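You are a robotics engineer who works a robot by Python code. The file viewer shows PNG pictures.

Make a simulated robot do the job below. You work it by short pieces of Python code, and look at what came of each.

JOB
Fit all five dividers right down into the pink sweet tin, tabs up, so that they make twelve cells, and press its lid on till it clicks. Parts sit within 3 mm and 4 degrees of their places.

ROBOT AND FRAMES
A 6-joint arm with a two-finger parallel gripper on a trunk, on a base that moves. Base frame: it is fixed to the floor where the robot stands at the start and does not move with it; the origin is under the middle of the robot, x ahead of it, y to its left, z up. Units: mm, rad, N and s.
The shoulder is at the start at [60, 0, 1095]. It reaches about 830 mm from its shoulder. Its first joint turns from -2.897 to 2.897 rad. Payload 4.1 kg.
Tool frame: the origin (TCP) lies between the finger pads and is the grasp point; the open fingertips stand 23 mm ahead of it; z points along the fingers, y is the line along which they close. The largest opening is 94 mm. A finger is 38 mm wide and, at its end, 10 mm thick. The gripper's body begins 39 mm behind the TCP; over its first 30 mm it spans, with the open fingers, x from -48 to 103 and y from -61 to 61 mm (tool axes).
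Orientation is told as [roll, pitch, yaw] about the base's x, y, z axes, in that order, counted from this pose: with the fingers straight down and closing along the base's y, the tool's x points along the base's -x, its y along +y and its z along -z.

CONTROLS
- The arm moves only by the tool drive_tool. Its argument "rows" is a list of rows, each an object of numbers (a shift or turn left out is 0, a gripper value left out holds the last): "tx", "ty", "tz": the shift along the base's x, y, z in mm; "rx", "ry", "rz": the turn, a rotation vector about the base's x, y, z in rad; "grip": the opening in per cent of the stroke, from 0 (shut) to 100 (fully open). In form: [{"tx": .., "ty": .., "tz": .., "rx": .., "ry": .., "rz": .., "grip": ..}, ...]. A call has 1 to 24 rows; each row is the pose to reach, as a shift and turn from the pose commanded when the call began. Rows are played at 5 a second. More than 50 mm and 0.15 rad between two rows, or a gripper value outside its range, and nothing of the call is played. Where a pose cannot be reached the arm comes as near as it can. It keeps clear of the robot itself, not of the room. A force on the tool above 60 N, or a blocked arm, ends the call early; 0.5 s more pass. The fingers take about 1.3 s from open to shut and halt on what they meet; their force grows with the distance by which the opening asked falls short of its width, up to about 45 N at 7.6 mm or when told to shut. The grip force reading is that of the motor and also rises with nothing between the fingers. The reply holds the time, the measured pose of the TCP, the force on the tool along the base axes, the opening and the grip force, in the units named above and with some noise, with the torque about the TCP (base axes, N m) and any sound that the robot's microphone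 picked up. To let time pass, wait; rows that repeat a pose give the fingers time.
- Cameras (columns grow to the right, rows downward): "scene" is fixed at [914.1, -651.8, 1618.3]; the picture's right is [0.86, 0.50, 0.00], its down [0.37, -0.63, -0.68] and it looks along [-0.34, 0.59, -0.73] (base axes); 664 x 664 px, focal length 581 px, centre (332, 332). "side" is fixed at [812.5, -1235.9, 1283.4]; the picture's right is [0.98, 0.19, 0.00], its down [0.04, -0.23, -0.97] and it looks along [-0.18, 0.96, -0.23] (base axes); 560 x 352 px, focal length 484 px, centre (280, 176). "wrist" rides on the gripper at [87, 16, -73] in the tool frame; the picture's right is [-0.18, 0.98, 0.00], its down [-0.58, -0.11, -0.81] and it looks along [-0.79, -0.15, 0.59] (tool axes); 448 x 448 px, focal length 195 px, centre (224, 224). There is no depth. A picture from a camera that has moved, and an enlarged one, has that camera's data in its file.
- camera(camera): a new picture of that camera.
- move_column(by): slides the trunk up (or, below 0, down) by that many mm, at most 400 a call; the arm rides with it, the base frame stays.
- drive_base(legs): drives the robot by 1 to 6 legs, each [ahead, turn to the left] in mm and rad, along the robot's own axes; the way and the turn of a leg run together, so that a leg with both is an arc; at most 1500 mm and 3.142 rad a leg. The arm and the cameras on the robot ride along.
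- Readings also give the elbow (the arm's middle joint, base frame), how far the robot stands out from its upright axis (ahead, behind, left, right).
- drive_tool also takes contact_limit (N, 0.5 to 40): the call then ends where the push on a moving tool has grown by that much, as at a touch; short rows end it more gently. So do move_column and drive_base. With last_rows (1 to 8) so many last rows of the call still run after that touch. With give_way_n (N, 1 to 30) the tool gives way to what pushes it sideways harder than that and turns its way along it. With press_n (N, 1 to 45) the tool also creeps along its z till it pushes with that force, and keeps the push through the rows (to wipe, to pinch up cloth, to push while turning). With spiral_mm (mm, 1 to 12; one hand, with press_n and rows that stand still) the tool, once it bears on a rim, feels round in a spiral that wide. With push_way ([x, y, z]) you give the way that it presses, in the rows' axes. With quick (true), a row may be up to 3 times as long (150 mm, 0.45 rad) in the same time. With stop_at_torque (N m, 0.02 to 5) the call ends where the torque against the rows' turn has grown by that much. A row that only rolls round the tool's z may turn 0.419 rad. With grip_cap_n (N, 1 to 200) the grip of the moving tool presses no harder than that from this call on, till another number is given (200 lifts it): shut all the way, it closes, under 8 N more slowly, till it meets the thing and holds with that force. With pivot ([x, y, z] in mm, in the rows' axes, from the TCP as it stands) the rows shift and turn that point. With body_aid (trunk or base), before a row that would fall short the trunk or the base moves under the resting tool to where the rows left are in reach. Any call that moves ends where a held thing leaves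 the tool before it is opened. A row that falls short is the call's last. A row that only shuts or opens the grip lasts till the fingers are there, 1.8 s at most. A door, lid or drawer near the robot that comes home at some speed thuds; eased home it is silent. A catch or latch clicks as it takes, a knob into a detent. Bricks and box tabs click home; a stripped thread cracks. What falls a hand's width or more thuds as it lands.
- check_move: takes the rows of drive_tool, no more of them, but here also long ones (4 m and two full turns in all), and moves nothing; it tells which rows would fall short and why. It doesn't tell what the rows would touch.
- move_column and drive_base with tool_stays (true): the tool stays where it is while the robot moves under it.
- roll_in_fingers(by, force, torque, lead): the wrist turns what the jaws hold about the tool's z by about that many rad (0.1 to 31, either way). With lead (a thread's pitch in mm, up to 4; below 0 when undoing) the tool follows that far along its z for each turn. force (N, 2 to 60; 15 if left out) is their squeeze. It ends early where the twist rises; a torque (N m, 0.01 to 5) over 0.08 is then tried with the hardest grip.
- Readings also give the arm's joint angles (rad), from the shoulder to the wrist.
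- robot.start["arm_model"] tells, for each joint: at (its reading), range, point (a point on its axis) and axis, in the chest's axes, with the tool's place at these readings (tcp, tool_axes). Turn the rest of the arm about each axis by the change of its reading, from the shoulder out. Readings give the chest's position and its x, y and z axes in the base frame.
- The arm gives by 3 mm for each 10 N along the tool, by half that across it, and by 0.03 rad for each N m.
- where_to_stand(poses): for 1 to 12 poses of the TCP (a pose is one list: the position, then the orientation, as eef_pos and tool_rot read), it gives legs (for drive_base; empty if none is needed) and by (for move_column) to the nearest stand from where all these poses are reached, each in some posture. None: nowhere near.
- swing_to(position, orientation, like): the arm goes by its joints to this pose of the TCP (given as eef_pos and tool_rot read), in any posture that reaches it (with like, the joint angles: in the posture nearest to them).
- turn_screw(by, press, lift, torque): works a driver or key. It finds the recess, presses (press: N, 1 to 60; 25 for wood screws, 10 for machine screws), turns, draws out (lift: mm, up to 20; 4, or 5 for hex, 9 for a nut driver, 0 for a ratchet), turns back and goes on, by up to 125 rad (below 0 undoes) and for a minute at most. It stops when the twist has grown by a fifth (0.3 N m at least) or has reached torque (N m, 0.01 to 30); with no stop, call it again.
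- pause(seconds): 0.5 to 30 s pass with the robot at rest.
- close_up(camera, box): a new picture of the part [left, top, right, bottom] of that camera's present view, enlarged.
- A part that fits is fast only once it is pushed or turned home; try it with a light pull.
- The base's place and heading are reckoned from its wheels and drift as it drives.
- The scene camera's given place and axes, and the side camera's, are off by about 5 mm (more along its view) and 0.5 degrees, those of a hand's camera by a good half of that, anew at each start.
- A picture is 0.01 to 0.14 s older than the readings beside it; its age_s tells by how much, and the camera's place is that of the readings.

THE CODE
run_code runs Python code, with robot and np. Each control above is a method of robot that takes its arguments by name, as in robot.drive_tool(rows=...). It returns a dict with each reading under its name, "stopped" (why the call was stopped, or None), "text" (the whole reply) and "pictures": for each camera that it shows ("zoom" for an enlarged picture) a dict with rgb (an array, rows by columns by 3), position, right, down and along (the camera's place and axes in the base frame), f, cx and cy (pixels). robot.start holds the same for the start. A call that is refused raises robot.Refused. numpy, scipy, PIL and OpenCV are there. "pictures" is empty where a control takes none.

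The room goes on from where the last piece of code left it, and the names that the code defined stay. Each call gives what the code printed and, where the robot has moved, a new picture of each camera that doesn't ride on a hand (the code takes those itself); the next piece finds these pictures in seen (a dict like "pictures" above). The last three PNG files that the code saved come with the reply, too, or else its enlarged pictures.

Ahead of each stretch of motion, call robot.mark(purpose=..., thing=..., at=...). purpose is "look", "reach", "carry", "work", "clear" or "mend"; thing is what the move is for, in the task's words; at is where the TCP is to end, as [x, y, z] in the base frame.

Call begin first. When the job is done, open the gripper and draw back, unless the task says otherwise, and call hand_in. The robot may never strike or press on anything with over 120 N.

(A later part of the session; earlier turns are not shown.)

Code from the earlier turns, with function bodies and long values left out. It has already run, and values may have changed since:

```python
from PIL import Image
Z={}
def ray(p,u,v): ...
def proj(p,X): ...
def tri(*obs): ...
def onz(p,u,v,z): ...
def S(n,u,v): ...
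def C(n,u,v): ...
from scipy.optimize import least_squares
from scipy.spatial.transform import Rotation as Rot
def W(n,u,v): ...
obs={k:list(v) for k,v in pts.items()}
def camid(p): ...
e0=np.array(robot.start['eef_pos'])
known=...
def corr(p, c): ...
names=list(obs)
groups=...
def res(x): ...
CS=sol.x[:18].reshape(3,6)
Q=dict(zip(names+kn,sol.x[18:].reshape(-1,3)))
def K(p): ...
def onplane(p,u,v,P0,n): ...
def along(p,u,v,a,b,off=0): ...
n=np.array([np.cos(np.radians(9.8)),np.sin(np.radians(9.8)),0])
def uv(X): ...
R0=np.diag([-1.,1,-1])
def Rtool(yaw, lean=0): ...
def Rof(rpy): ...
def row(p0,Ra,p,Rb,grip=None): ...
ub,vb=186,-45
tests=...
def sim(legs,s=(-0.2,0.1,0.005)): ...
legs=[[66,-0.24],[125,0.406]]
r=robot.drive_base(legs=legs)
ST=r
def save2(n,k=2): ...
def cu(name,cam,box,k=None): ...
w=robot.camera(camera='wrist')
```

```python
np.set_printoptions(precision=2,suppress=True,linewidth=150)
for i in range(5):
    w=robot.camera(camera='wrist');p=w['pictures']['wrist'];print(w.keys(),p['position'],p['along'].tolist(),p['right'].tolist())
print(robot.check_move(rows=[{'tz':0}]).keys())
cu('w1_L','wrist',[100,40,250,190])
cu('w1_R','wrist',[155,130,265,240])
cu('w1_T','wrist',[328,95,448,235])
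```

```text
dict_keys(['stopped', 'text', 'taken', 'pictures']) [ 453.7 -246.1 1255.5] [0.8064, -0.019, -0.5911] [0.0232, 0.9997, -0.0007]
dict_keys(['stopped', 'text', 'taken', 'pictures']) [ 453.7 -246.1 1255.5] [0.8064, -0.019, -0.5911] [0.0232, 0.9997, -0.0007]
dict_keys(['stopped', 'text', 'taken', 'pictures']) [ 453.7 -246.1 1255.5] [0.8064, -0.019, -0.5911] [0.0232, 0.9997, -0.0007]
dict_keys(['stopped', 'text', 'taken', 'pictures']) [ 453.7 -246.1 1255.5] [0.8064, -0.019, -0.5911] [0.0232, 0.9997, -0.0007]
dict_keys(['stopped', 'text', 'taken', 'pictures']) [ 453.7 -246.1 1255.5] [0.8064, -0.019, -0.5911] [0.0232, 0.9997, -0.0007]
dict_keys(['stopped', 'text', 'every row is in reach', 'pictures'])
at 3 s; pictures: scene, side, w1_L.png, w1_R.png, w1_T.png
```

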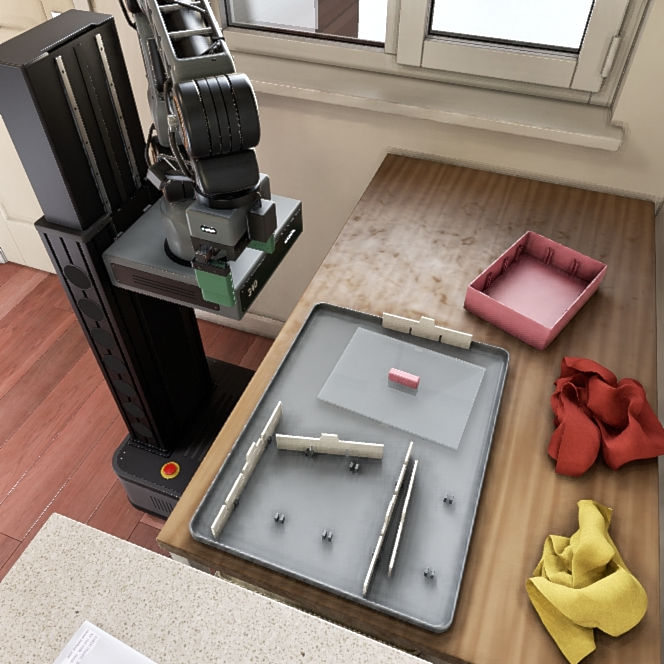

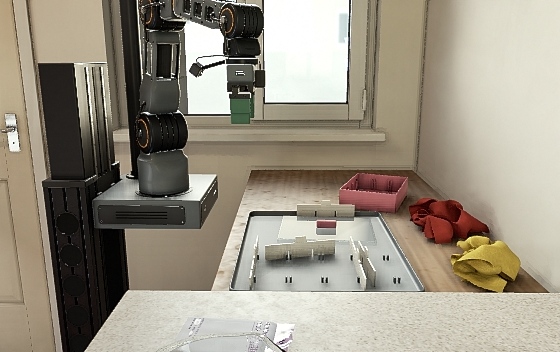

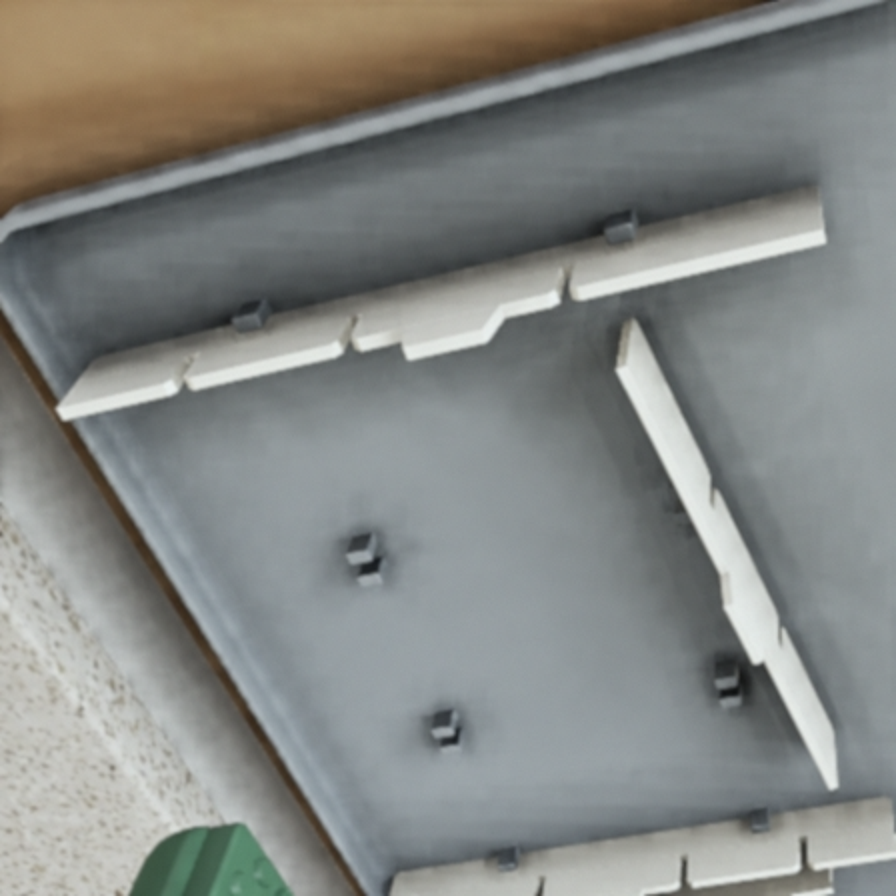

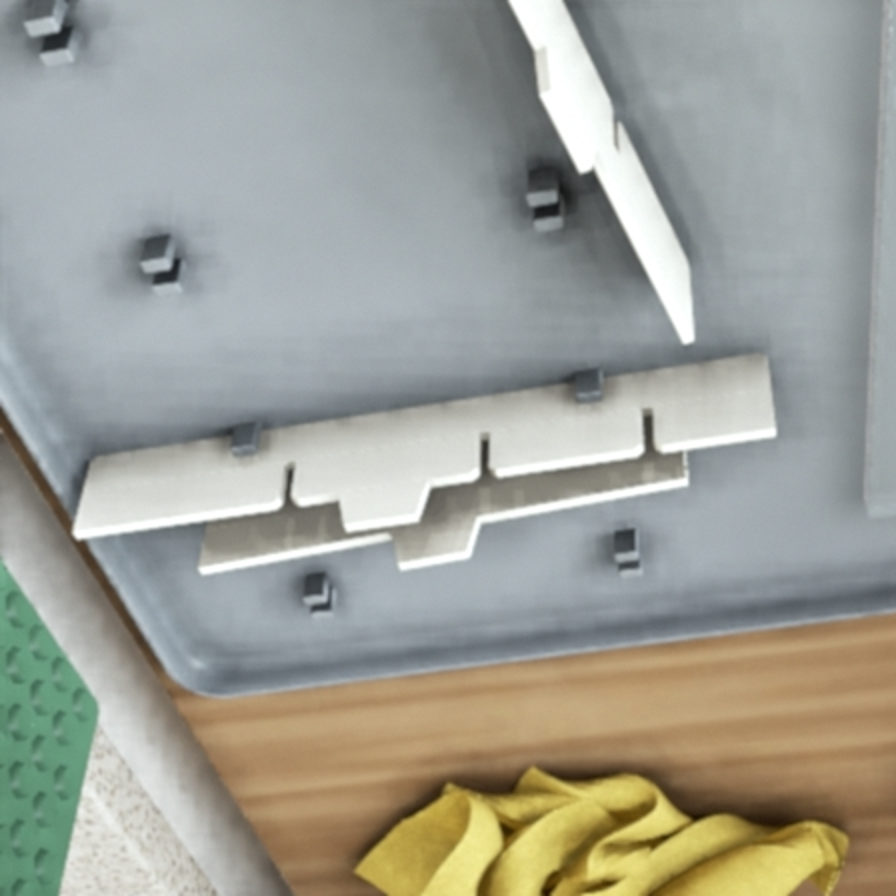

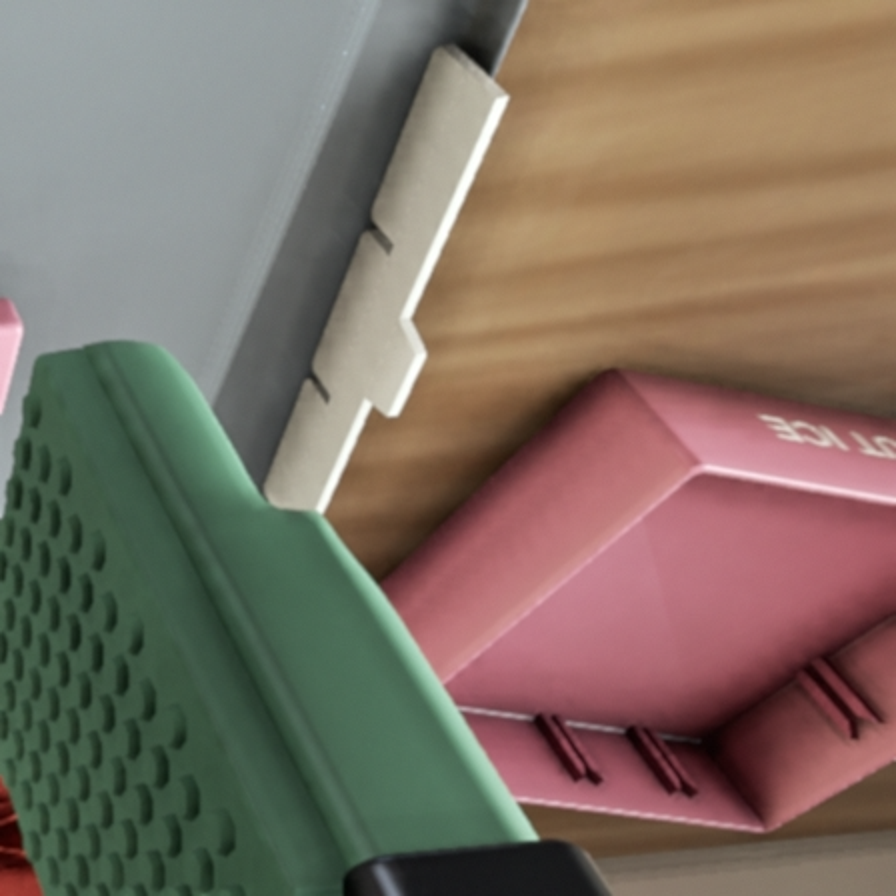

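```python
def orth(M):
    U,_,Vt=np.linalg.svd(M);return U@Vt
def camR(p): return orth(np.stack([p['right'],p['down'],p['along']],1))
w0=robot.start['pictures']['wrist']
Rtc=R0.T@camR(w0); ptc=np.array([87.,16,-73])
print(Rtc.T)
# stations: reported tool pose
STN={0:dict(p=e0,R=R0,drift=False,cam=w0),1:dict(p=np.array(ST['eef_pos']),R=Rof(ST['tool_rot']),drift=True,cam=Z['w1'])}
for s in STN.values(): print(s['R'].T@(s['cam']['position']-s['p']), Rot.from_matrix(camR(s['cam'])@Rtc.T@s['R'].T).as_rotvec()*1000)
# observations: (point, picture, u, v, station)
OB=[]
for k,v in obs.items():
    for p,u,vv in v: OB.append((k,p,u,vv,0))
def ob(k,o,s): OB.append((k,o[0],o[1],o[2],s))
TP={'T_pp':[18.5,47,23],'T_mp':[-18.5,47,23],'T_pm':[18.5,-47,23],'T_mm':[-18.5,-47,23],'T_sa':[10,-61,-32],'T_sb':[-10,-61,-32],'T_c1':[-25,-45,-48],'T_c2':[-25,-27,-48],'T_c4':[-25,45,-48]}
for k,kk in [('f_p_m','T_pp'),('f_p_p','T_mp'),('f_m_m','T_pm'),('f_m_p','T_mm')]:
    for o in known[k][1]: ob(kk,o,0)
for k,o in [('T_sa',S('g_sd',332,314)),('T_sb',S('g_sd',444,315)),('T_sa',C('g_sc',104,315)),('T_sb',C('g_sc',162,341)),('T_c1',C('g_sc',267,253)),('T_c2',C('g_sc',328,215)),('T_c4',C('g_sc',523,91)),('T_c1',S('g_sd',597,212)),('T_c2',S('g_sd',647,206))]: ob(k,o,0)
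for k,o in [('T_sa',S('g1_sd',469,287)),('T_sb',S('g1_sd',590,287)),('T_sa',C('g1_sc',121,377)),('T_sb',C('g1_sc',220,402)),('T_c1',C('g1_sc',353,278)),('T_c2',C('g1_sc',398,220)),('T_mp',C('g1_sc',555,294)),('T_mp',S('g1_sd',702,549)),('T_mm',C('g1_sc',341,589))]: ob(k,o,1)
for k,o in [('L_far',W('w1_L',825,238)),('L_near',W('w1_L',60,414)),('L_tabfar',W('w1_L',488,337)),('L_tabnear',W('w1_L',406,354)),('mid_tl',W('w1_L',621,370)),('mid_tr',W('w1_L',833,788)),
 ('R_far',W('w1_R',776,433)),('R_near',W('w1_R',75,535)),('R_tabfar',W('w1_R',418,519)),('R_tabnear',W('w1_R',345,529)),('S_far',W('w1_R',688,483)),('S_near',W('w1_R',200,571)),('S_tabfar',W('w1_R',470,554)),('S_tabnear',W('w1_R',400,566)),('mid_tr',W('w1_R',688,343)),
 ('far_tl',W('w1_T',503,96)),('far_tabl',W('w1_T',421,353)),('far_tabr',W('w1_T',392,414)),('tinA',W('w1_T',698,467)),('tinC',W('w1_T',768,831))]: ob(k,o,1)
Q0={k:Q[k].copy() for k in names}
TPsig={k:(1.0 if len(k)==4 and k[2] in 'pm' else 20) for k in TP}
def drift(D,p,R):
    Rz=Rot.from_euler('z',D[2]).as_matrix();c=np.array([181,-15,0.])
    return Rz@(p-c)+c+[D[0],D[1],0],Rz@R
def undrift(D,p,R):
    Rz=Rot.from_euler('z',-D[2]).as_matrix();c=np.array([181,-15,0.])
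    return Rz@(p-c-[D[0],D[1],0])+c,Rz@R
def wcam(p,pt,Rt,c):
    q=dict(p);R2=Rt@Rtc@Rot.from_rotvec(c[:3]).as_matrix()
    q['right'],q['down'],q['along']=R2.T;q['position']=pt+Rt@(ptc+Rtc@c[3:]);return q
def BA(verbose=True):
    global CS,DR,Q,TQ,SP
    wn=list(Q0);tn=list(TP);sn=list(STN)
    def unpack(x):
        cs=x[:18].reshape(3,6);D=x[18:21];i=21
        ds=x[i:i+6*len(sn)].reshape(-1,6);i+=6*len(sn)
        X=dict(zip(wn+tn,x[i:].reshape(-1,3)));sp={}
        for s,d in zip(sn,ds):
            p,R=STN[s]['p'],STN[s]['R']
            if STN[s]['drift']: p,R=drift(D,p,R)
            sp[s]=(p+d[3:],Rot.from_rotvec(d[:3]).as_matrix()@R)
        return cs,D,ds,X,sp
    def errs(x):
        cs,D,ds,X,sp=unpack(x);cache={};E=[]
        for k,p,u,v,s in OB:
            key=(id(p),s)
            if key not in cache:
                c=camid(p);cache[key]=wcam(p,*sp[s],cs[2]) if c==2 else corr(p,cs[c])
            q=cache[key];Y=X[k] if k in Q0 else sp[s][0]+sp[s][1]@X[k]
            E.append((proj(q,Y)-[u,v])*((Y-q['position'])@q['along'])/p['f'])
        return np.array(E)
    def res(x):
        cs,D,ds,X,sp=unpack(x);r=list(errs(x).ravel()/0.35)
        for k in tn: r+=list((X[k]-TP[k])/TPsig[k])
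        for g in groups:
            z=np.array([X[k][2] for k in g]);r+=list((z-z.mean())/0.2)
        for i,(sr,st) in enumerate([(.5,5),(.5,5),(.3,3)]):
            r+=list(cs[i,:3]/np.radians(sr));r+=list(cs[i,3:]/[st,st,st*1.6])
        r+=list(D/[5,5,.01]);r+=list((ds/[.002,.002,.002,.8,.8,.8]).ravel())
        return np.array(r)
    x0=np.concatenate([CS.ravel(),np.zeros(3+6*len(sn))]+[Q.get(k,Q0[k]) for k in wn]+[TP[k] for k in tn])
    xs=np.concatenate([np.tile([.01,.01,.01,5,5,5],3),[5,5,.01],np.tile([.01,.01,.01,5,5,5],len(sn))]);xs=np.concatenate([xs,5*np.ones(len(x0)-len(xs))])
    sol=least_squares(res,x0,loss='soft_l1',x_scale=xs,max_nfev=30)
    CS,DR,ds,X,SP=unpack(sol.x);Q={k:X[k] for k in wn};TQ={k:X[k] for k in tn}
    print('cost',sol.cost,'rot',np.degrees(CS[:,:3]).round(2).tolist(),'tr',CS[:,3:].round(1).tolist(),'drift',DR[:2],np.degrees(DR[2]))
    print('station dev',np.c_[np.degrees(ds[:,:3]),ds[:,3:]])
    E=errs(sol.x);print('rms',np.sqrt((E**2).mean()))
    for o,e in zip(OB,E):
        if np.abs(e).max()>0.7: print('  big',o[0],camid(o[1]),o[4],e)
    if verbose:
        for k in X: print(k,X[k])
BA()
```

```text
[[-0.19  0.98  0.  ]
 [-0.58 -0.11 -0.81]
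 [-0.79 -0.15  0.59]]
[ 86.1  15.7 -73.5] [0. 0. 0.]
[ 87.46  16.86 -71.29] [-0.24  0.77  3.08]
cost 47.7112980055816 rot [[0.73, -0.31, -0.04], [-0.06, -0.05, 0.11], [0.18, -0.02, 0.01]] tr [[-4.6, -2.6, 0.1], [-0.1, -2.0, 6.0], [-1.5, -3.4, 7.6]] drift [-0.27  0.04] 0.0810449444778348
station dev [[ 0.   -0.04 -0.01  0.12 -0.05  0.44]
 [-0.01  0.06  0.   -0.01  0.   -0.56]]
rms 0.23687881233485825
  big S_tabfar 2 0 [-0.39 -0.87]
  big lid_nr 1 0 [-0.52 -1.36]
  big tinA 2 1 [ 0.85 -0.1 ]
tinA [723.75 144.96 916.73]
tinB [768.34 360.66 916.85]
tinC [927.42 328.77 916.85]
tinD [882.01 111.05 916.74]
tinDb [882.63 111.02 862.79]
far_tl [615.82  22.27 899.07]
far_tr [770.86  49.01 899.21]
far_tabl [682.67  33.73 913.12]
far_tabr [704.05  37.37 913.17]
far_br [770.28  48.75 865.37]
mid_tl [ 595.56 -284.56  899.28]
mid_tr [ 739.22 -220.93  899.17]
mid_tabl [ 657.34 -256.72  913.21]
mid_tabr [ 677.28 -248.08  913.15]
mid_bl [ 597.11 -285.3   865.82]
L_far [ 566.42 -229.8   899.12]
L_near [ 603.23 -443.78  899.17]
L_tabfar [ 581.69 -316.84  913.11]
L_tabnear [ 585.25 -338.6   913.16]
R_far [ 772.1  -194.33  899.21]
R_near [ 809.02 -408.44  899.13]
R_tabfar [ 790.35 -299.37  913.21]
R_tabnear [ 793.99 -320.85  913.19]
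S_far [ 791.01 -219.27  899.15]
S_near [ 826.17 -373.19  899.18]
S_tabfar [ 805.97 -284.92  913.14]
S_tabnear [ 810.74 -306.56  913.19]
lid_nl [ 600.95 -180.08  876.13]
lid_nr [ 830.26 -157.32  876.03]
lid_fl [584.08  -9.98 876.12]
T_pp [18.39 47.64 23.04]
T_mp [-18.69  47.62  23.01]
T_pm [ 18.64 -47.68  22.69]
T_mm [-18.55 -47.5   23.05]
T_sa [ 10.05 -61.82 -32.16]
T_sb [ -9.83 -61.82 -32.24]
T_c1 [-26.17 -38.89 -47.79]
T_c2 [-26.16 -21.24 -47.78]
T_c4 [-23.59  41.2  -46.18]
at 3 s; pictures: none, as the robot has not moved
```

```python
from scipy.special import comb
def toR(p,R): return undrift(DR,np.array(p,float),R)
def meas(r): return drift(DR,np.array(r['eef_pos']),Rof(r['tool_rot']))
def yl(R):
    y=R[:,1];yaw=np.degrees(np.arctan2(y[1],y[0]))-90
    yaw=(yaw+180)%360-180
    e=np.array([np.cos(np.radians(yaw)),np.sin(np.radians(yaw)),0])
    return np.array([yaw,np.degrees(np.arctan2(R[:,2]@e,-R[2,2])),np.degrees(np.arcsin(y[2]))])
CMD=dict(p=SP[1][0].copy(),R=SP[1][1].copy(),g=100.)   # commanded pose, world frame
def bez(c,s):
    c=np.array(c,float);m=len(c)-1
    return sum(comb(m,i)*s**i*(1-s)**(m-i)*c[i] for i in range(m+1))
def path(ctrl,R1,g=None,rs=(0,1),gs=(0,1),step=42,rstep=0.135,nmin=2):
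    c=[CMD['p']]+[np.array(a,float) for a in ctrl]
    a0,a1=yl(CMD['R']),yl(R1)
    ss=np.linspace(0,1,400);pts_=np.array([bez(c,s) for s in ss])
    L=np.r_[0,np.cumsum(np.linalg.norm(np.diff(pts_,axis=0),axis=1))]
    fr=L/L[-1] if L[-1]>1e-6 else ss
    def Rat(f):
        a=a0+(a1-a0)*f
        Ra=Rtool(a[0],a[1]);E0=Rtool(a0[0],a0[1]).T@CMD['R'];E1=Rtool(a1[0],a1[1]).T@R1
        return Ra@Rot.from_rotvec((1-f)*Rot.from_matrix(E0).as_rotvec()+f*Rot.from_matrix(E1).as_rotvec()).as_matrix()
    for N in range(nmin,49):
        tt=np.arange(N+1)/N;ra=min(.5,2.0/N)
        v=np.minimum(1,np.minimum((np.arange(N)+.5)/N,1-(np.arange(N)+.5)/N)/ra);f=np.r_[0,np.cumsum(v)]/v.sum()
        ps=np.array([[np.interp(x,fr,pts_[:,j]) for j in range(3)] for x in f])
        Rs=[Rat(np.clip((x-rs[0])/(rs[1]-rs[0]),0,1)) for x in f]
        if np.linalg.norm(np.diff(ps,axis=0),axis=1).max()<=step and max(Rot.from_matrix(Rs[i+1]@Rs[i].T).magnitude() for i in range(N))<=rstep: break
    gr=[None if g is None else CMD['g']+(g-CMD['g'])*np.clip((x-gs[0])/(gs[1]-gs[0]),0,1) for x in f]
    return [(ps[i],Rs[i],gr[i]) for i in range(1,N+1)]
def mkrows(pl):
    p0,Ra=toR(CMD['p'],CMD['R'])
    return [row(p0,Ra,*toR(p,R),g) for p,R,g in pl]
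def check(pl): 
    t=robot.check_move(rows=mkrows(pl))['text'];return t
LOG=[]
def run(pl,**kw):
    global ST
    r=robot.drive_tool(rows=mkrows(pl),**kw);ST=r
    pm,Rm=meas(r)
    if r['stopped'] is None and not any(k in kw for k in ('press_n','give_way_n')):
        CMD['p'],CMD['R']=pl[-1][0].copy(),pl[-1][1].copy()
    else: CMD['p'],CMD['R']=pm,Rm
    for _,_,g in pl:
        if g is not None: CMD['g']=g
    LOG.append((CMD['p'].copy(),CMD['R'].copy(),r))
    print('rows',len(pl),'stopped',r['stopped'],'| t',r['t'],'meas',pm,yl(Rm),'meas-cmd',pm-pl[-1][0],yl(Rm)-yl(pl[-1][1]),'F',r['force'],'T',r['ft_torque'],'w',r['gripper_width'],r['gripper_force'],'q',r['joint angles'],'trunk',r['trunk travel left (down, up)'])
    ex=[l for l in r['text'].split('\n') if l.split(':')[0] not in ('t','eef_pos','tool_rot','force','ft_torque','gripper_width','gripper_force','joint angles','elbow','trunk travel left (down, up)','robot x, y, heading','stands out','chest position','chest axes')]
    if ex: print(ex)
    return r
def ang(a,b): d=b-a;return np.degrees(np.arctan2(d[1],d[0]))
yawL=ang(Q['L_far'],Q['L_near']);RL=Rtool(yawL,15)
eL=(Q['L_near']-Q['L_far']);eL[2]=0;eL/=np.linalg.norm(eL)
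tabc=(Q['L_tabfar']+Q['L_tabnear'])/2;tabc=Q['L_far']+eL*((tabc-Q['L_far'])@eL);tabc[2]=902
gL=tabc-12.65*RL[:,2];print(yawL,gL)
pre=gL+[0,0,42]
pl=path([pre+[0,0,110],pre],RL,g=22,rs=(0,.9),gs=(0,.8))
print(len(pl),check(pl))
robot.mark(purpose='reach',thing='long divider',at=gL.tolist())
run(pl)
w=robot.camera(camera='wrist');Z['w2']=w['pictures']['wrist'];save2('w2')
```

```text
-80.23827627330193 [ 582.72 -324.53  914.22]
16 every row is in reach
rows 16 stopped None | t 6.4 meas [ 582.07 -324.7   956.8 ] [-79.99  14.95   0.11] meas-cmd [-0.65 -0.17  0.58] [ 0.25 -0.05  0.11] F [0.5, -0.7, 0.0] T [0.0, 0.03, 0.03] w 21.7 0.0 q [0.857, 0.492, 0.0, 1.913, -0.319, 0.557, 0.962] trunk [-525.0, 65.0]
["joints allow a turn about the tool's z of: [1.92, -3.84]"]
at 6 s; pictures: scene, side, w2.png
```

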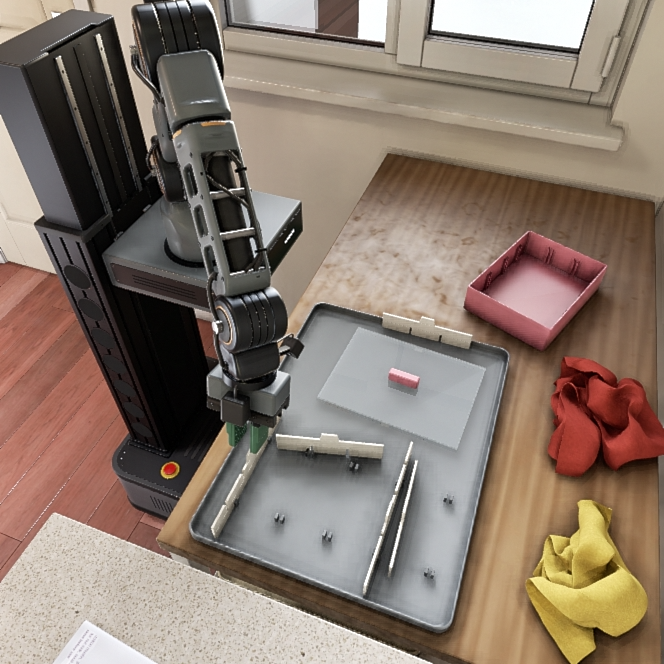

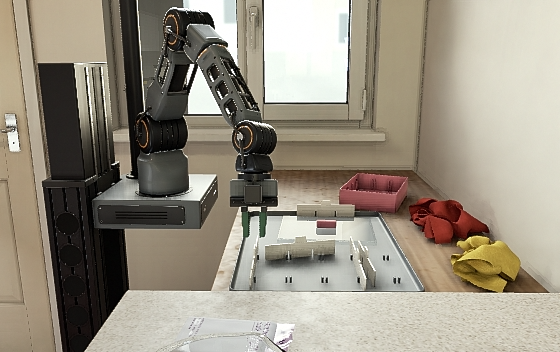

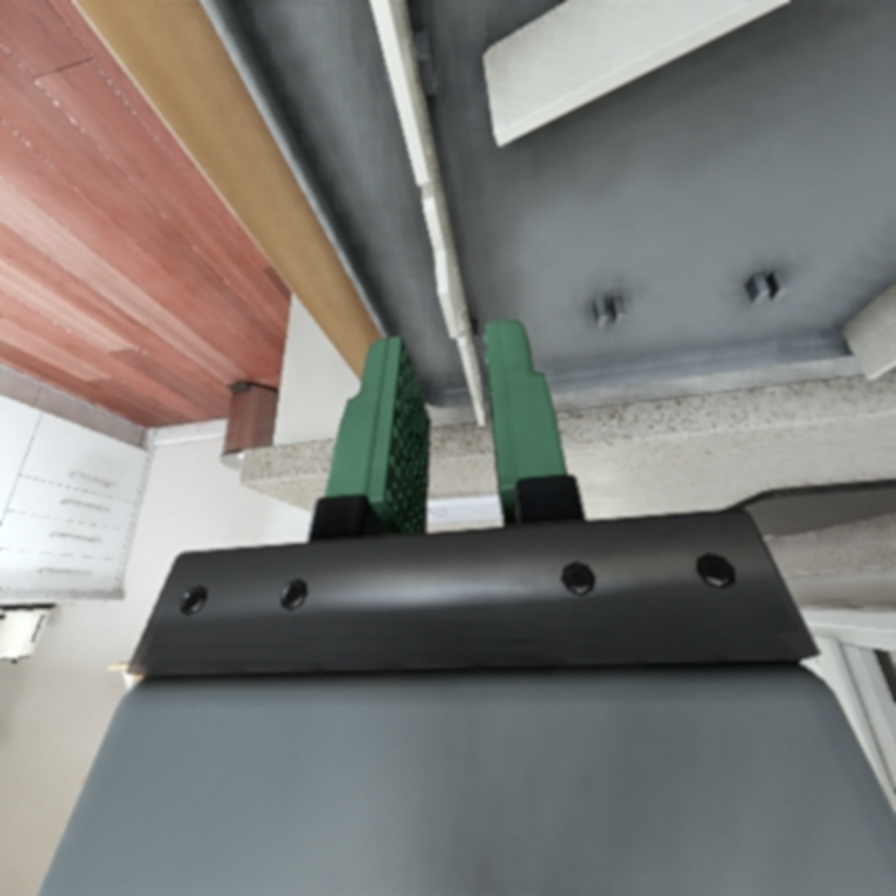

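```python
import cv2
TH=3.0
def divmodel(kind):
    # local: x along, y across, z up from the bottom edge; origin at the middle of the bottom edge
    H=33.7;T=47.7
    if kind=='short':
        h=78.7;o=[(-h,2),(-h,H),(-13.7,H),(-10.9,T),(10.9,T),(13.7,H),(h,H),(h,2),(h-2,0)]
        for s in (26.7,-26.7): o+=[(s+3.8,0),(s+1.8,2),(s+1.8,16.8),(s-1.8,16.8),(s-1.8,2),(s-3.8,0)]
        o+=[(-h+2,0)]
    else:
        h=108.6;c=-9.1;o=[(-h,2),(-h,H)]
        def sl(s): return [(s-3.8,H),(s-1.8,H-2),(s-1.8,16.8),(s+1.8,16.8),(s+1.8,H-2),(s+3.8,H)]
        o+=sl(-39.8)+[(c-13.7,H),(c-10.9,T),(c+10.9,T),(c+13.7,H)]+sl(22)+sl(72.1)+[(h,H),(h,2),(h-2,0),(-h+2,0)]
    E=[]
    for y in (-TH/2,TH/2):
        for a,b in zip(o,o[1:]+o[:1]): E.append(([a[0],y,a[1]],[b[0],y,b[1]]))
    for a in o: E.append(([a[0],-TH/2,a[1]],[a[0],TH/2,a[1]]))
    return np.array(E,float)
def fingmodel(wd):
    E=[]
    for s in (-1,1):
        y=s*wd/2;c=[[18.6,y,23],[-18.6,y,23],[-19.5,y,-27],[19.5,y,-27]]
        E+=[(c[i],c[(i+1)%4]) for i in range(4)]
        E+=[([18.6,y,23],[18.6,y+s*10,23]),([-18.6,y,23],[-18.6,y+s*10,23])]
    return np.array(E,float)
def Rz(d): return Rot.from_euler('z',d,degrees=True).as_matrix()
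def place(E,p,R): return E@R.T+p
def KK(p,tool=None):
    return wcam(p,*tool,CS[2]) if camid(p)==2 else corr(p,CS[camid(p)])
def overlay(name,sets,tool=None,k=2,out=None):
    p=Z[name];q=KK(p,tool)
    im=np.array(Image.fromarray(p['rgb']).resize((p['rgb'].shape[1]*k,p['rgb'].shape[0]*k),Image.BICUBIC))
    cols=[(255,0,0),(0,90,255),(255,200,0),(0,255,255),(255,0,255),(0,255,0)]
    for i,E in enumerate(sets):
        for a,b in E:
            da,db=(a-q['position'])@q['along'],(b-q['position'])@q['along']
            if max(da,db)<10: continue
            if da<10: a=a+(b-a)*(10-da)/(db-da)
            if db<10: b=b+(a-b)*(10-db)/(da-db)
            A,B=(proj(q,a)*k-.5)*16,(proj(q,b)*k-.5)*16
            if np.abs(np.r_[A,B]).max()>1e6: continue
            cv2.line(im,tuple(int(x) for x in A),tuple(int(x) for x in B),cols[i%6],1,cv2.LINE_AA,4)
    Image.fromarray(im).save((out or name)+'.png')
def dpose(a,b):
    c=(Q[a]+Q[b])/2;c[2]-=33.7;return c,Rz(ang(Q[a],Q[b]))
DP={'L':dpose('L_far','L_near'),'R':dpose('R_near','R_far'),'S':dpose('S_far','S_near'),'mid':dpose('mid_tl','mid_tr'),'far':dpose('far_tl','far_tr')}
DM={'L':divmodel('long'),'R':divmodel('long'),'S':divmodel('short'),'mid':divmodel('short'),'far':divmodel('short')}
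def D(k): return place(DM[k],*DP[k])
cu('w2z','wrist',[165,70,295,230]);cu('s2z','side',[215,200,309,259]);cu('c2z','scene',[195,390,305,500])
tool=(CMD['p'],CMD['R'])
for nme in ['w2z','s2z','c2z']: overlay(nme,[D('L'),place(fingmodel(21.7),*tool),D('mid')],tool,k=2 if nme!='c2z' else 2)
```

```text
at 6 s; pictures: w2z.png, s2z.png, c2z.png
```

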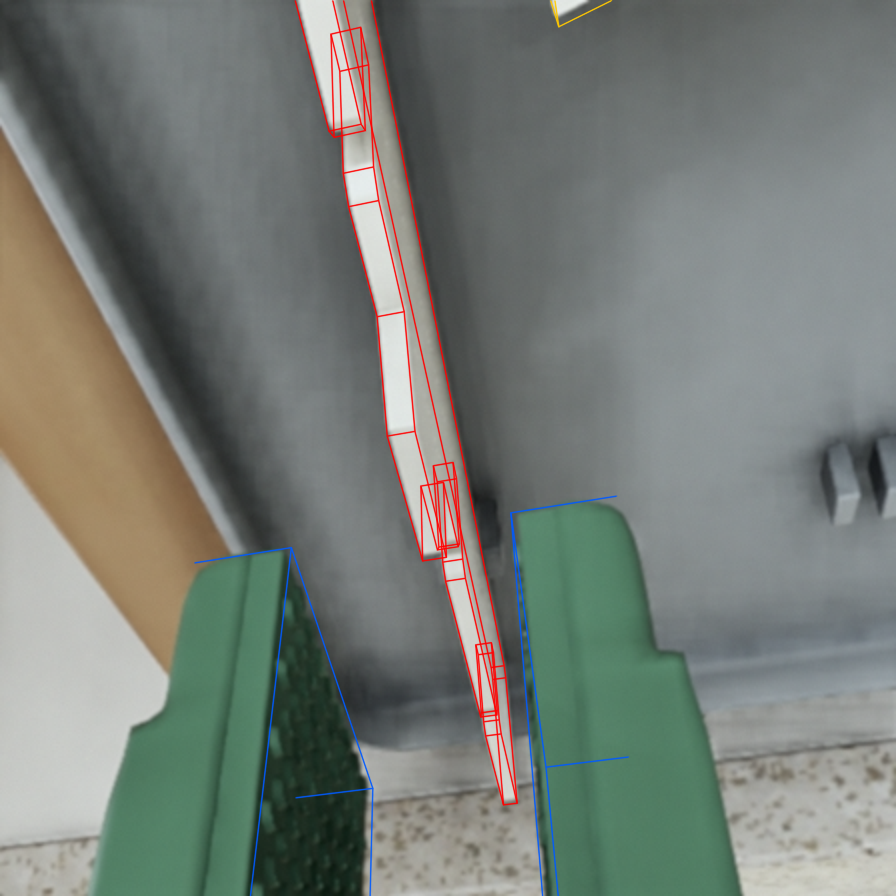

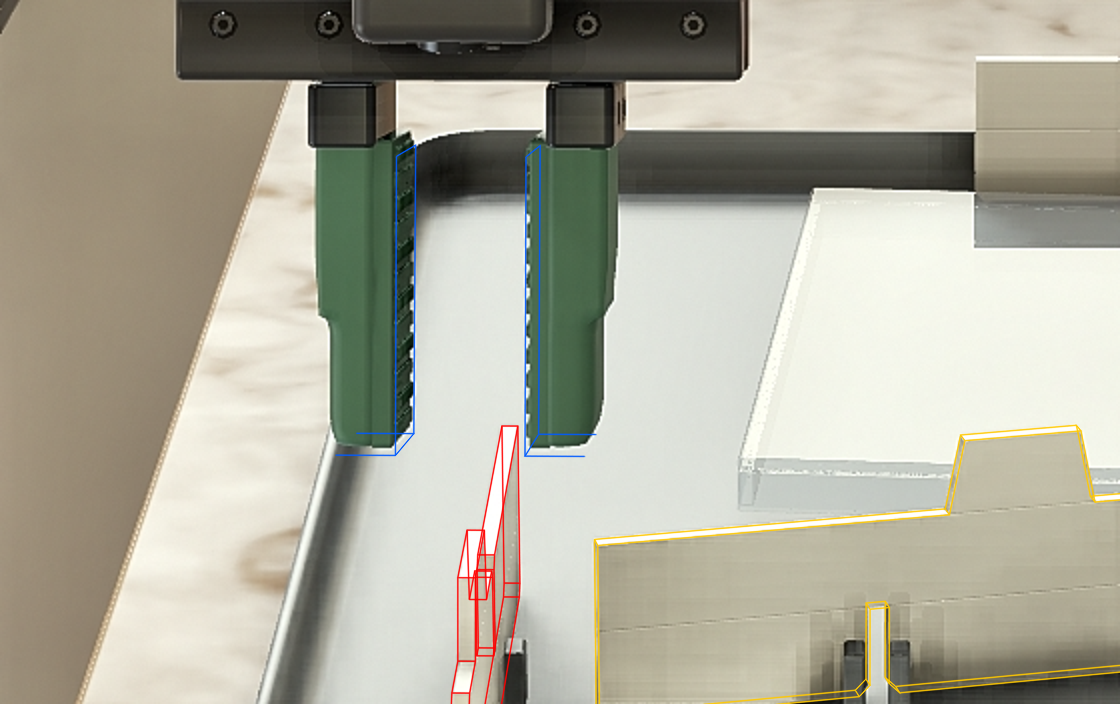

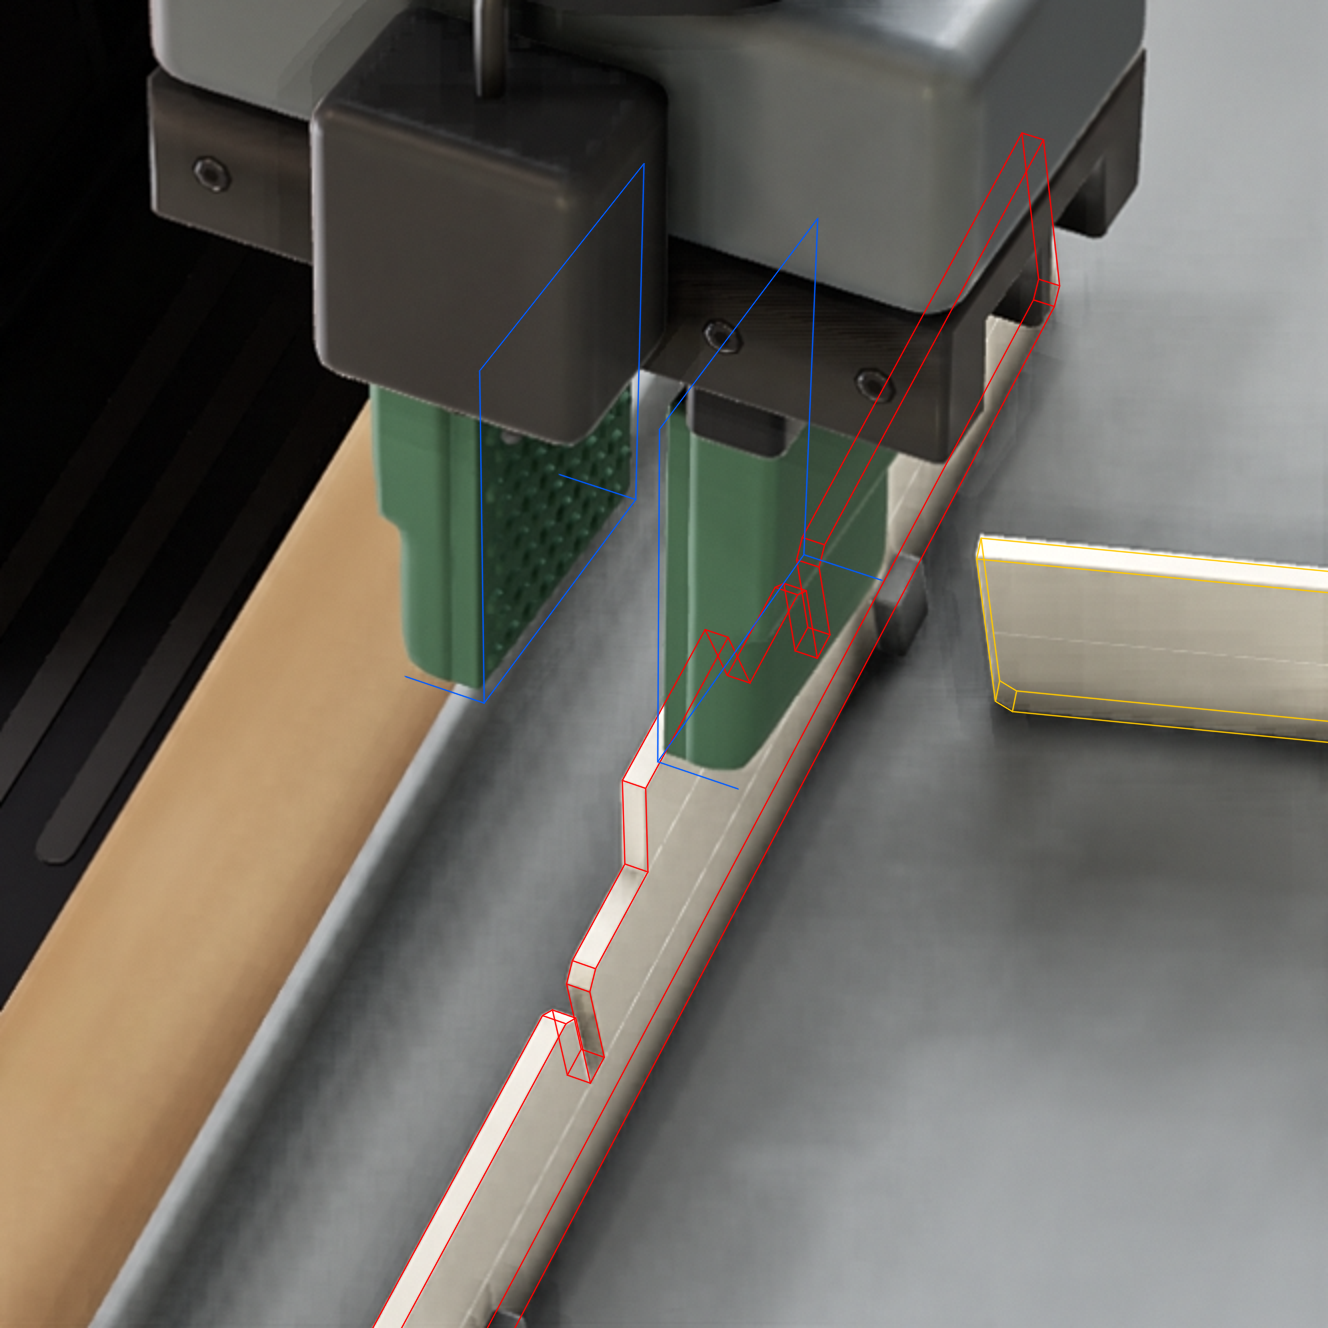

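```python
pl=path([gL],RL,g=12,step=18)
pl+=[(gL,RL,0.)]
robot.mark(purpose='reach',thing='long divider',at=gL.tolist())
run(pl)
cu('w3z','wrist',[150,40,310,260]);cu('s3z','side',[215,215,309,274]);cu('c3z','scene',[185,395,325,545])
tool=(CMD['p'],CMD['R'])
for nme in ['w3z','s3z','c3z']: overlay(nme,[D('L'),place(fingmodel(3),*tool),D('mid')],tool,k=2)
```

```text
rows 5 stopped None | t 8.3 meas [ 582.57 -323.59  914.2 ] [-80.    14.84   0.06] meas-cmd [-0.15  0.94 -0.02] [ 0.23 -0.16  0.06] F [-0.4, 0.1, -0.5] T [-0.04, 0.02, -0.03] w 2.3 44.9 q [0.855, 0.59, 0.0, 1.915, -0.38, 0.466, 1.031] trunk [-525.0, 65.0]
["joints allow a turn about the tool's z of: [1.92, -4.014]"]
at 8 s; pictures: scene, side, w3z.png, s3z.png, c3z.png
```

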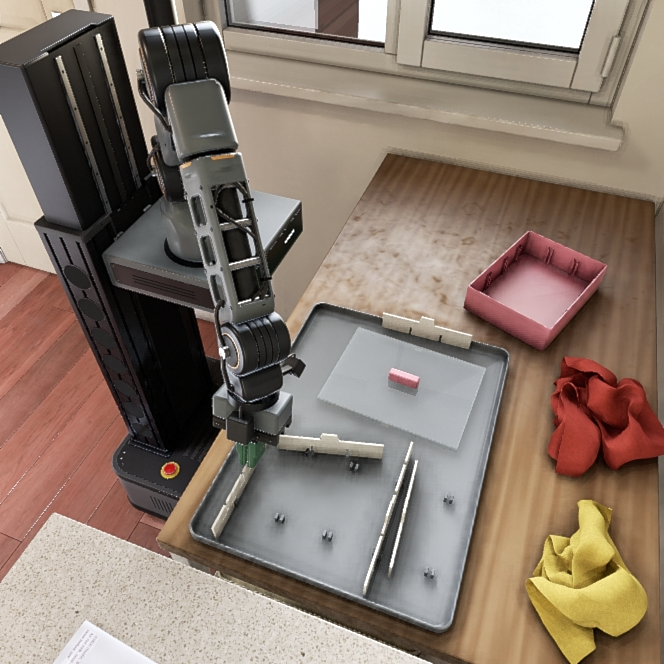

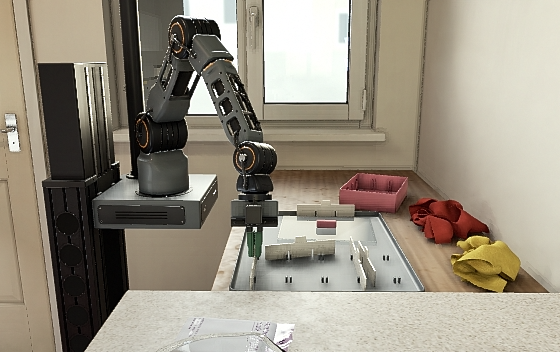

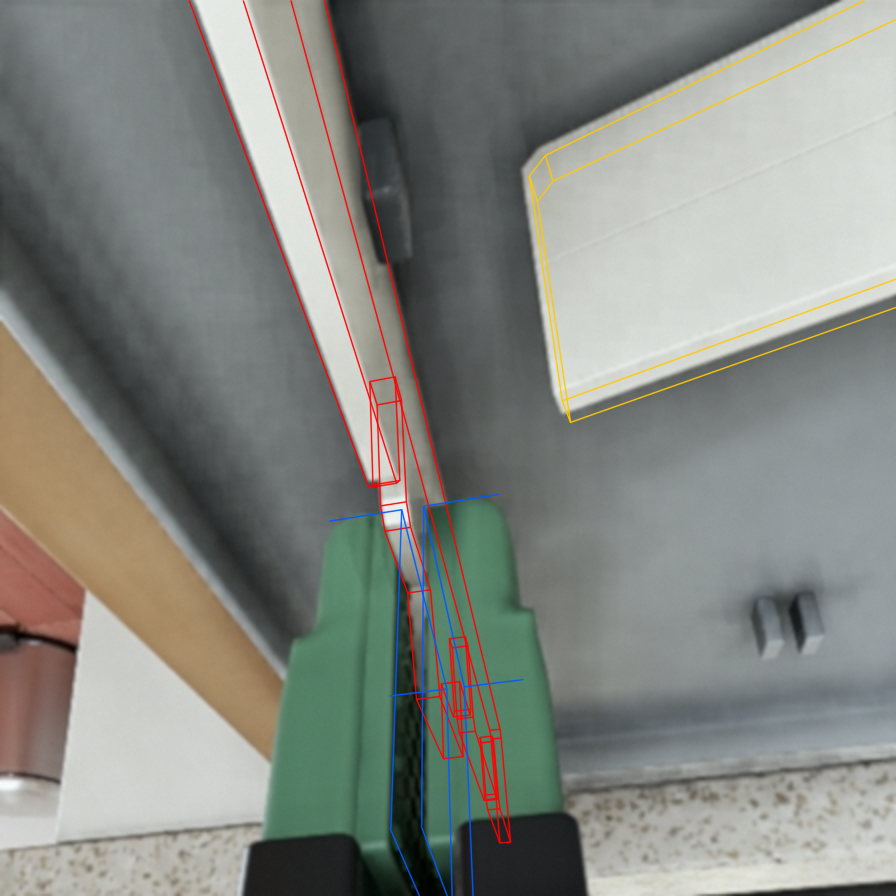

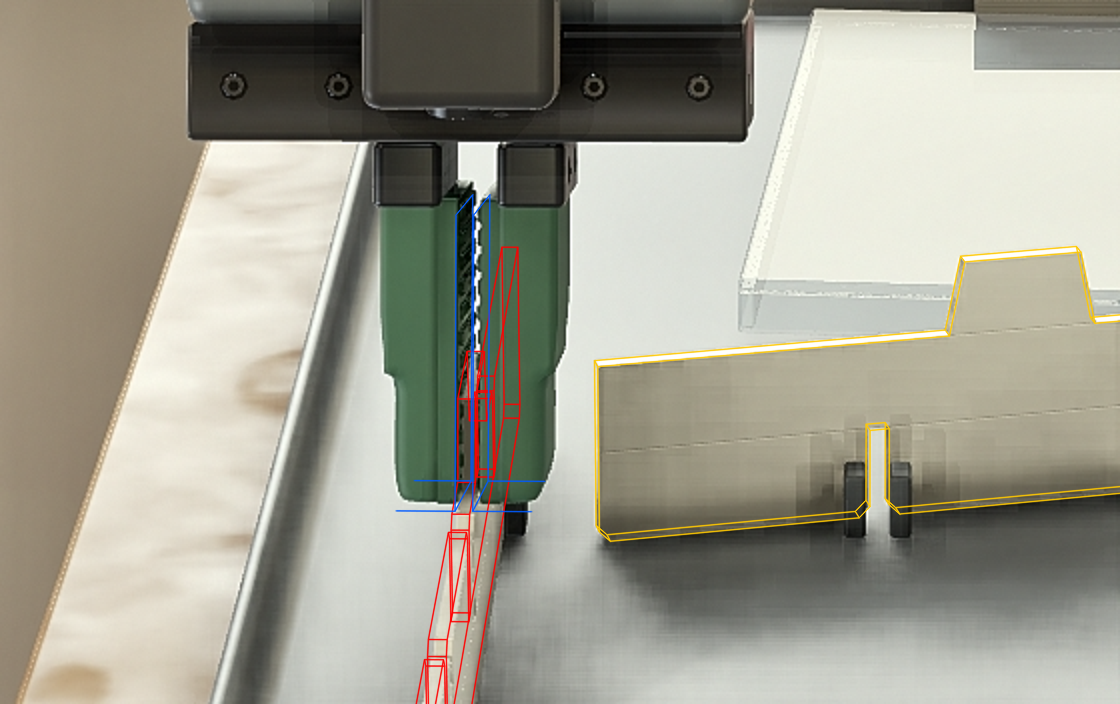

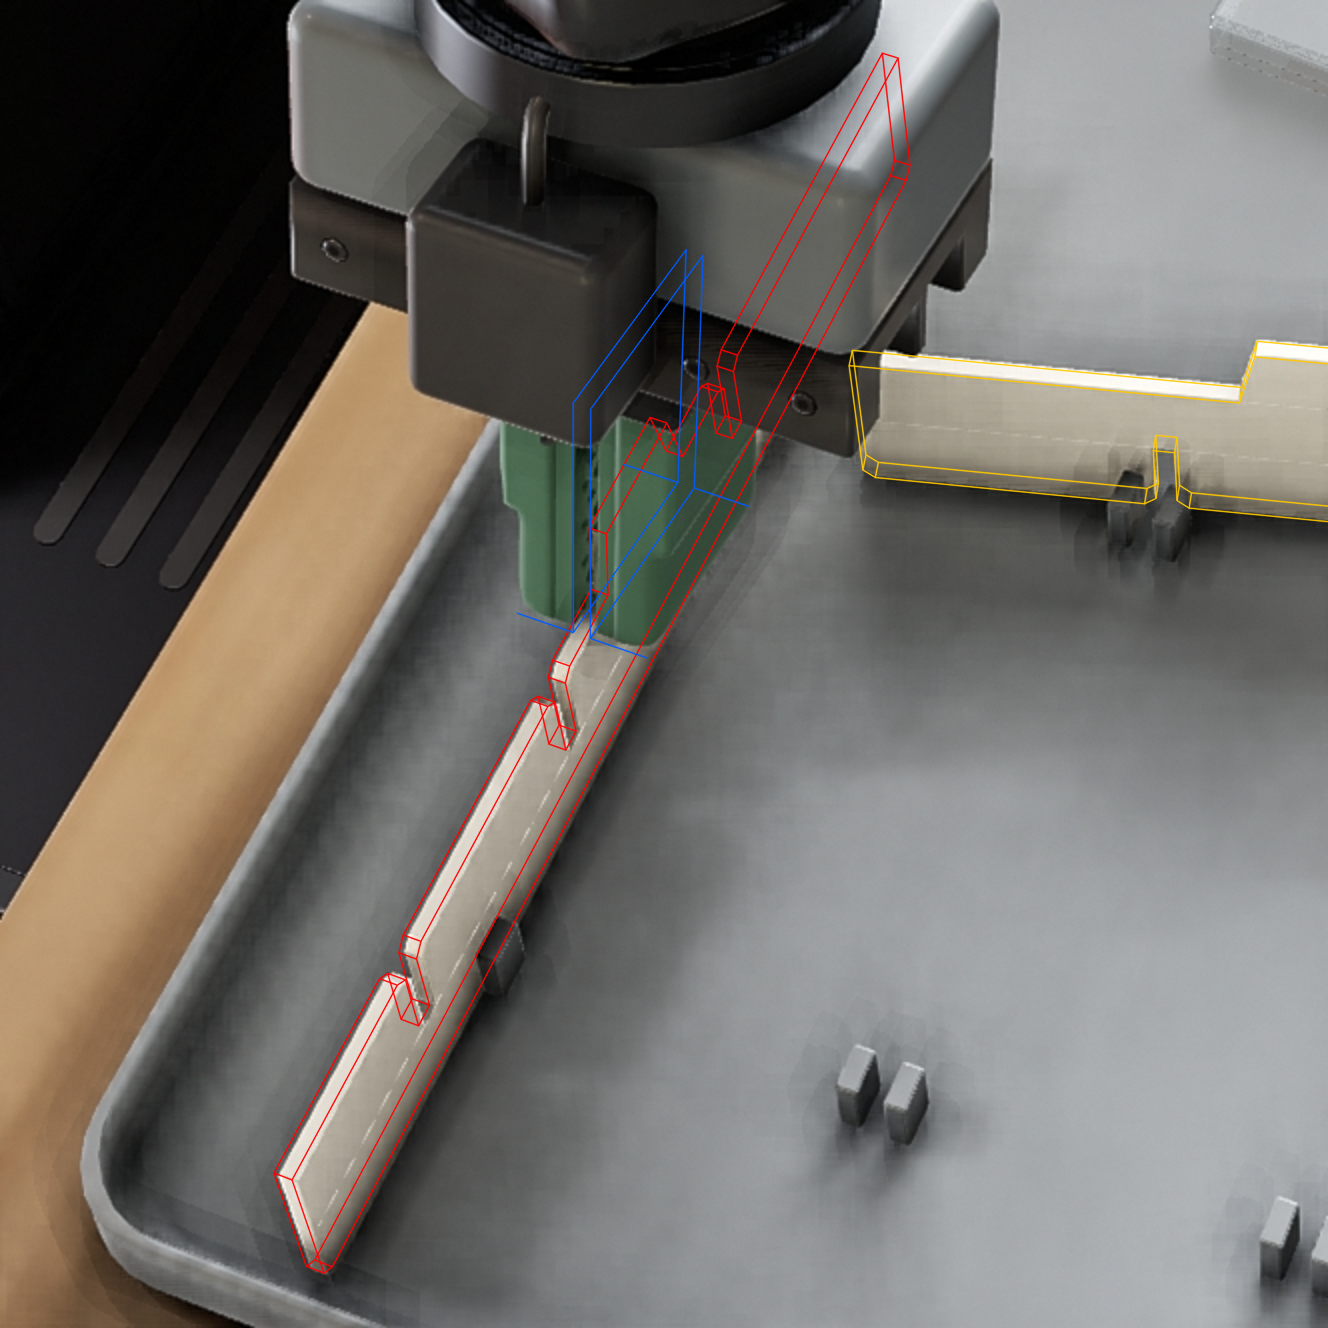

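```python
def tinmodel(hx=110.9,hy=81.2,wt=1.6,H=54):
    E=[]
    def rect(a,b,z):
        c=[[-a,-b,z],[a,-b,z],[a,b,z],[-a,b,z]];return [(c[i],c[(i+1)%4]) for i in range(4)]
    E+=rect(hx,hy,H)+rect(hx-wt,hy-wt,H)+rect(hx,hy,0)
    G=[]
    prof=[(1.85,1.6),(1.85,34.3),(5.35,41.4),(5.35,1.6)]
    for s in (-1,1):
        for c in (-26.75,26.75):
            for m in (-1,1):
                q=[[s*(hx-wt-4),c+m*a,z] for a,z in prof];G+=[(q[i],q[i+1]) for i in range(3)]
        for c in (-39.8,22,72.1):
            for m in (-1,1):
                q=[[c+m*a,s*(hy-wt-4),z] for a,z in prof];G+=[(q[i],q[i+1]) for i in range(3)]
    return np.array(E,float),np.array(G,float)
TE,TG=tinmodel()
tc=(Q['tinA']+Q['tinB']+Q['tinC']+Q['tinD'])/4;tc[2]-=54
ty=np.mean([ang(Q['tinA'],Q['tinB']),ang(Q['tinD'],Q['tinC']),ang(Q['tinB'],Q['tinC'])+90,ang(Q['tinA'],Q['tinD'])+90])
TIN=(tc,Rz(ty));print(tc,ty)
cu('tin_c','scene',[460,218,610,368]);cu('tin_s','side',[328,160,422,219])
for nme in ['tin_c','tin_s']: overlay(nme,[place(TE,*TIN)[:0],place(TE,*TIN),place(TG,*TIN)],k=2)
```

```text
[825.38 236.36 862.79] 78.27782864657942
at 8 s; pictures: tin_c.png, tin_s.png
```

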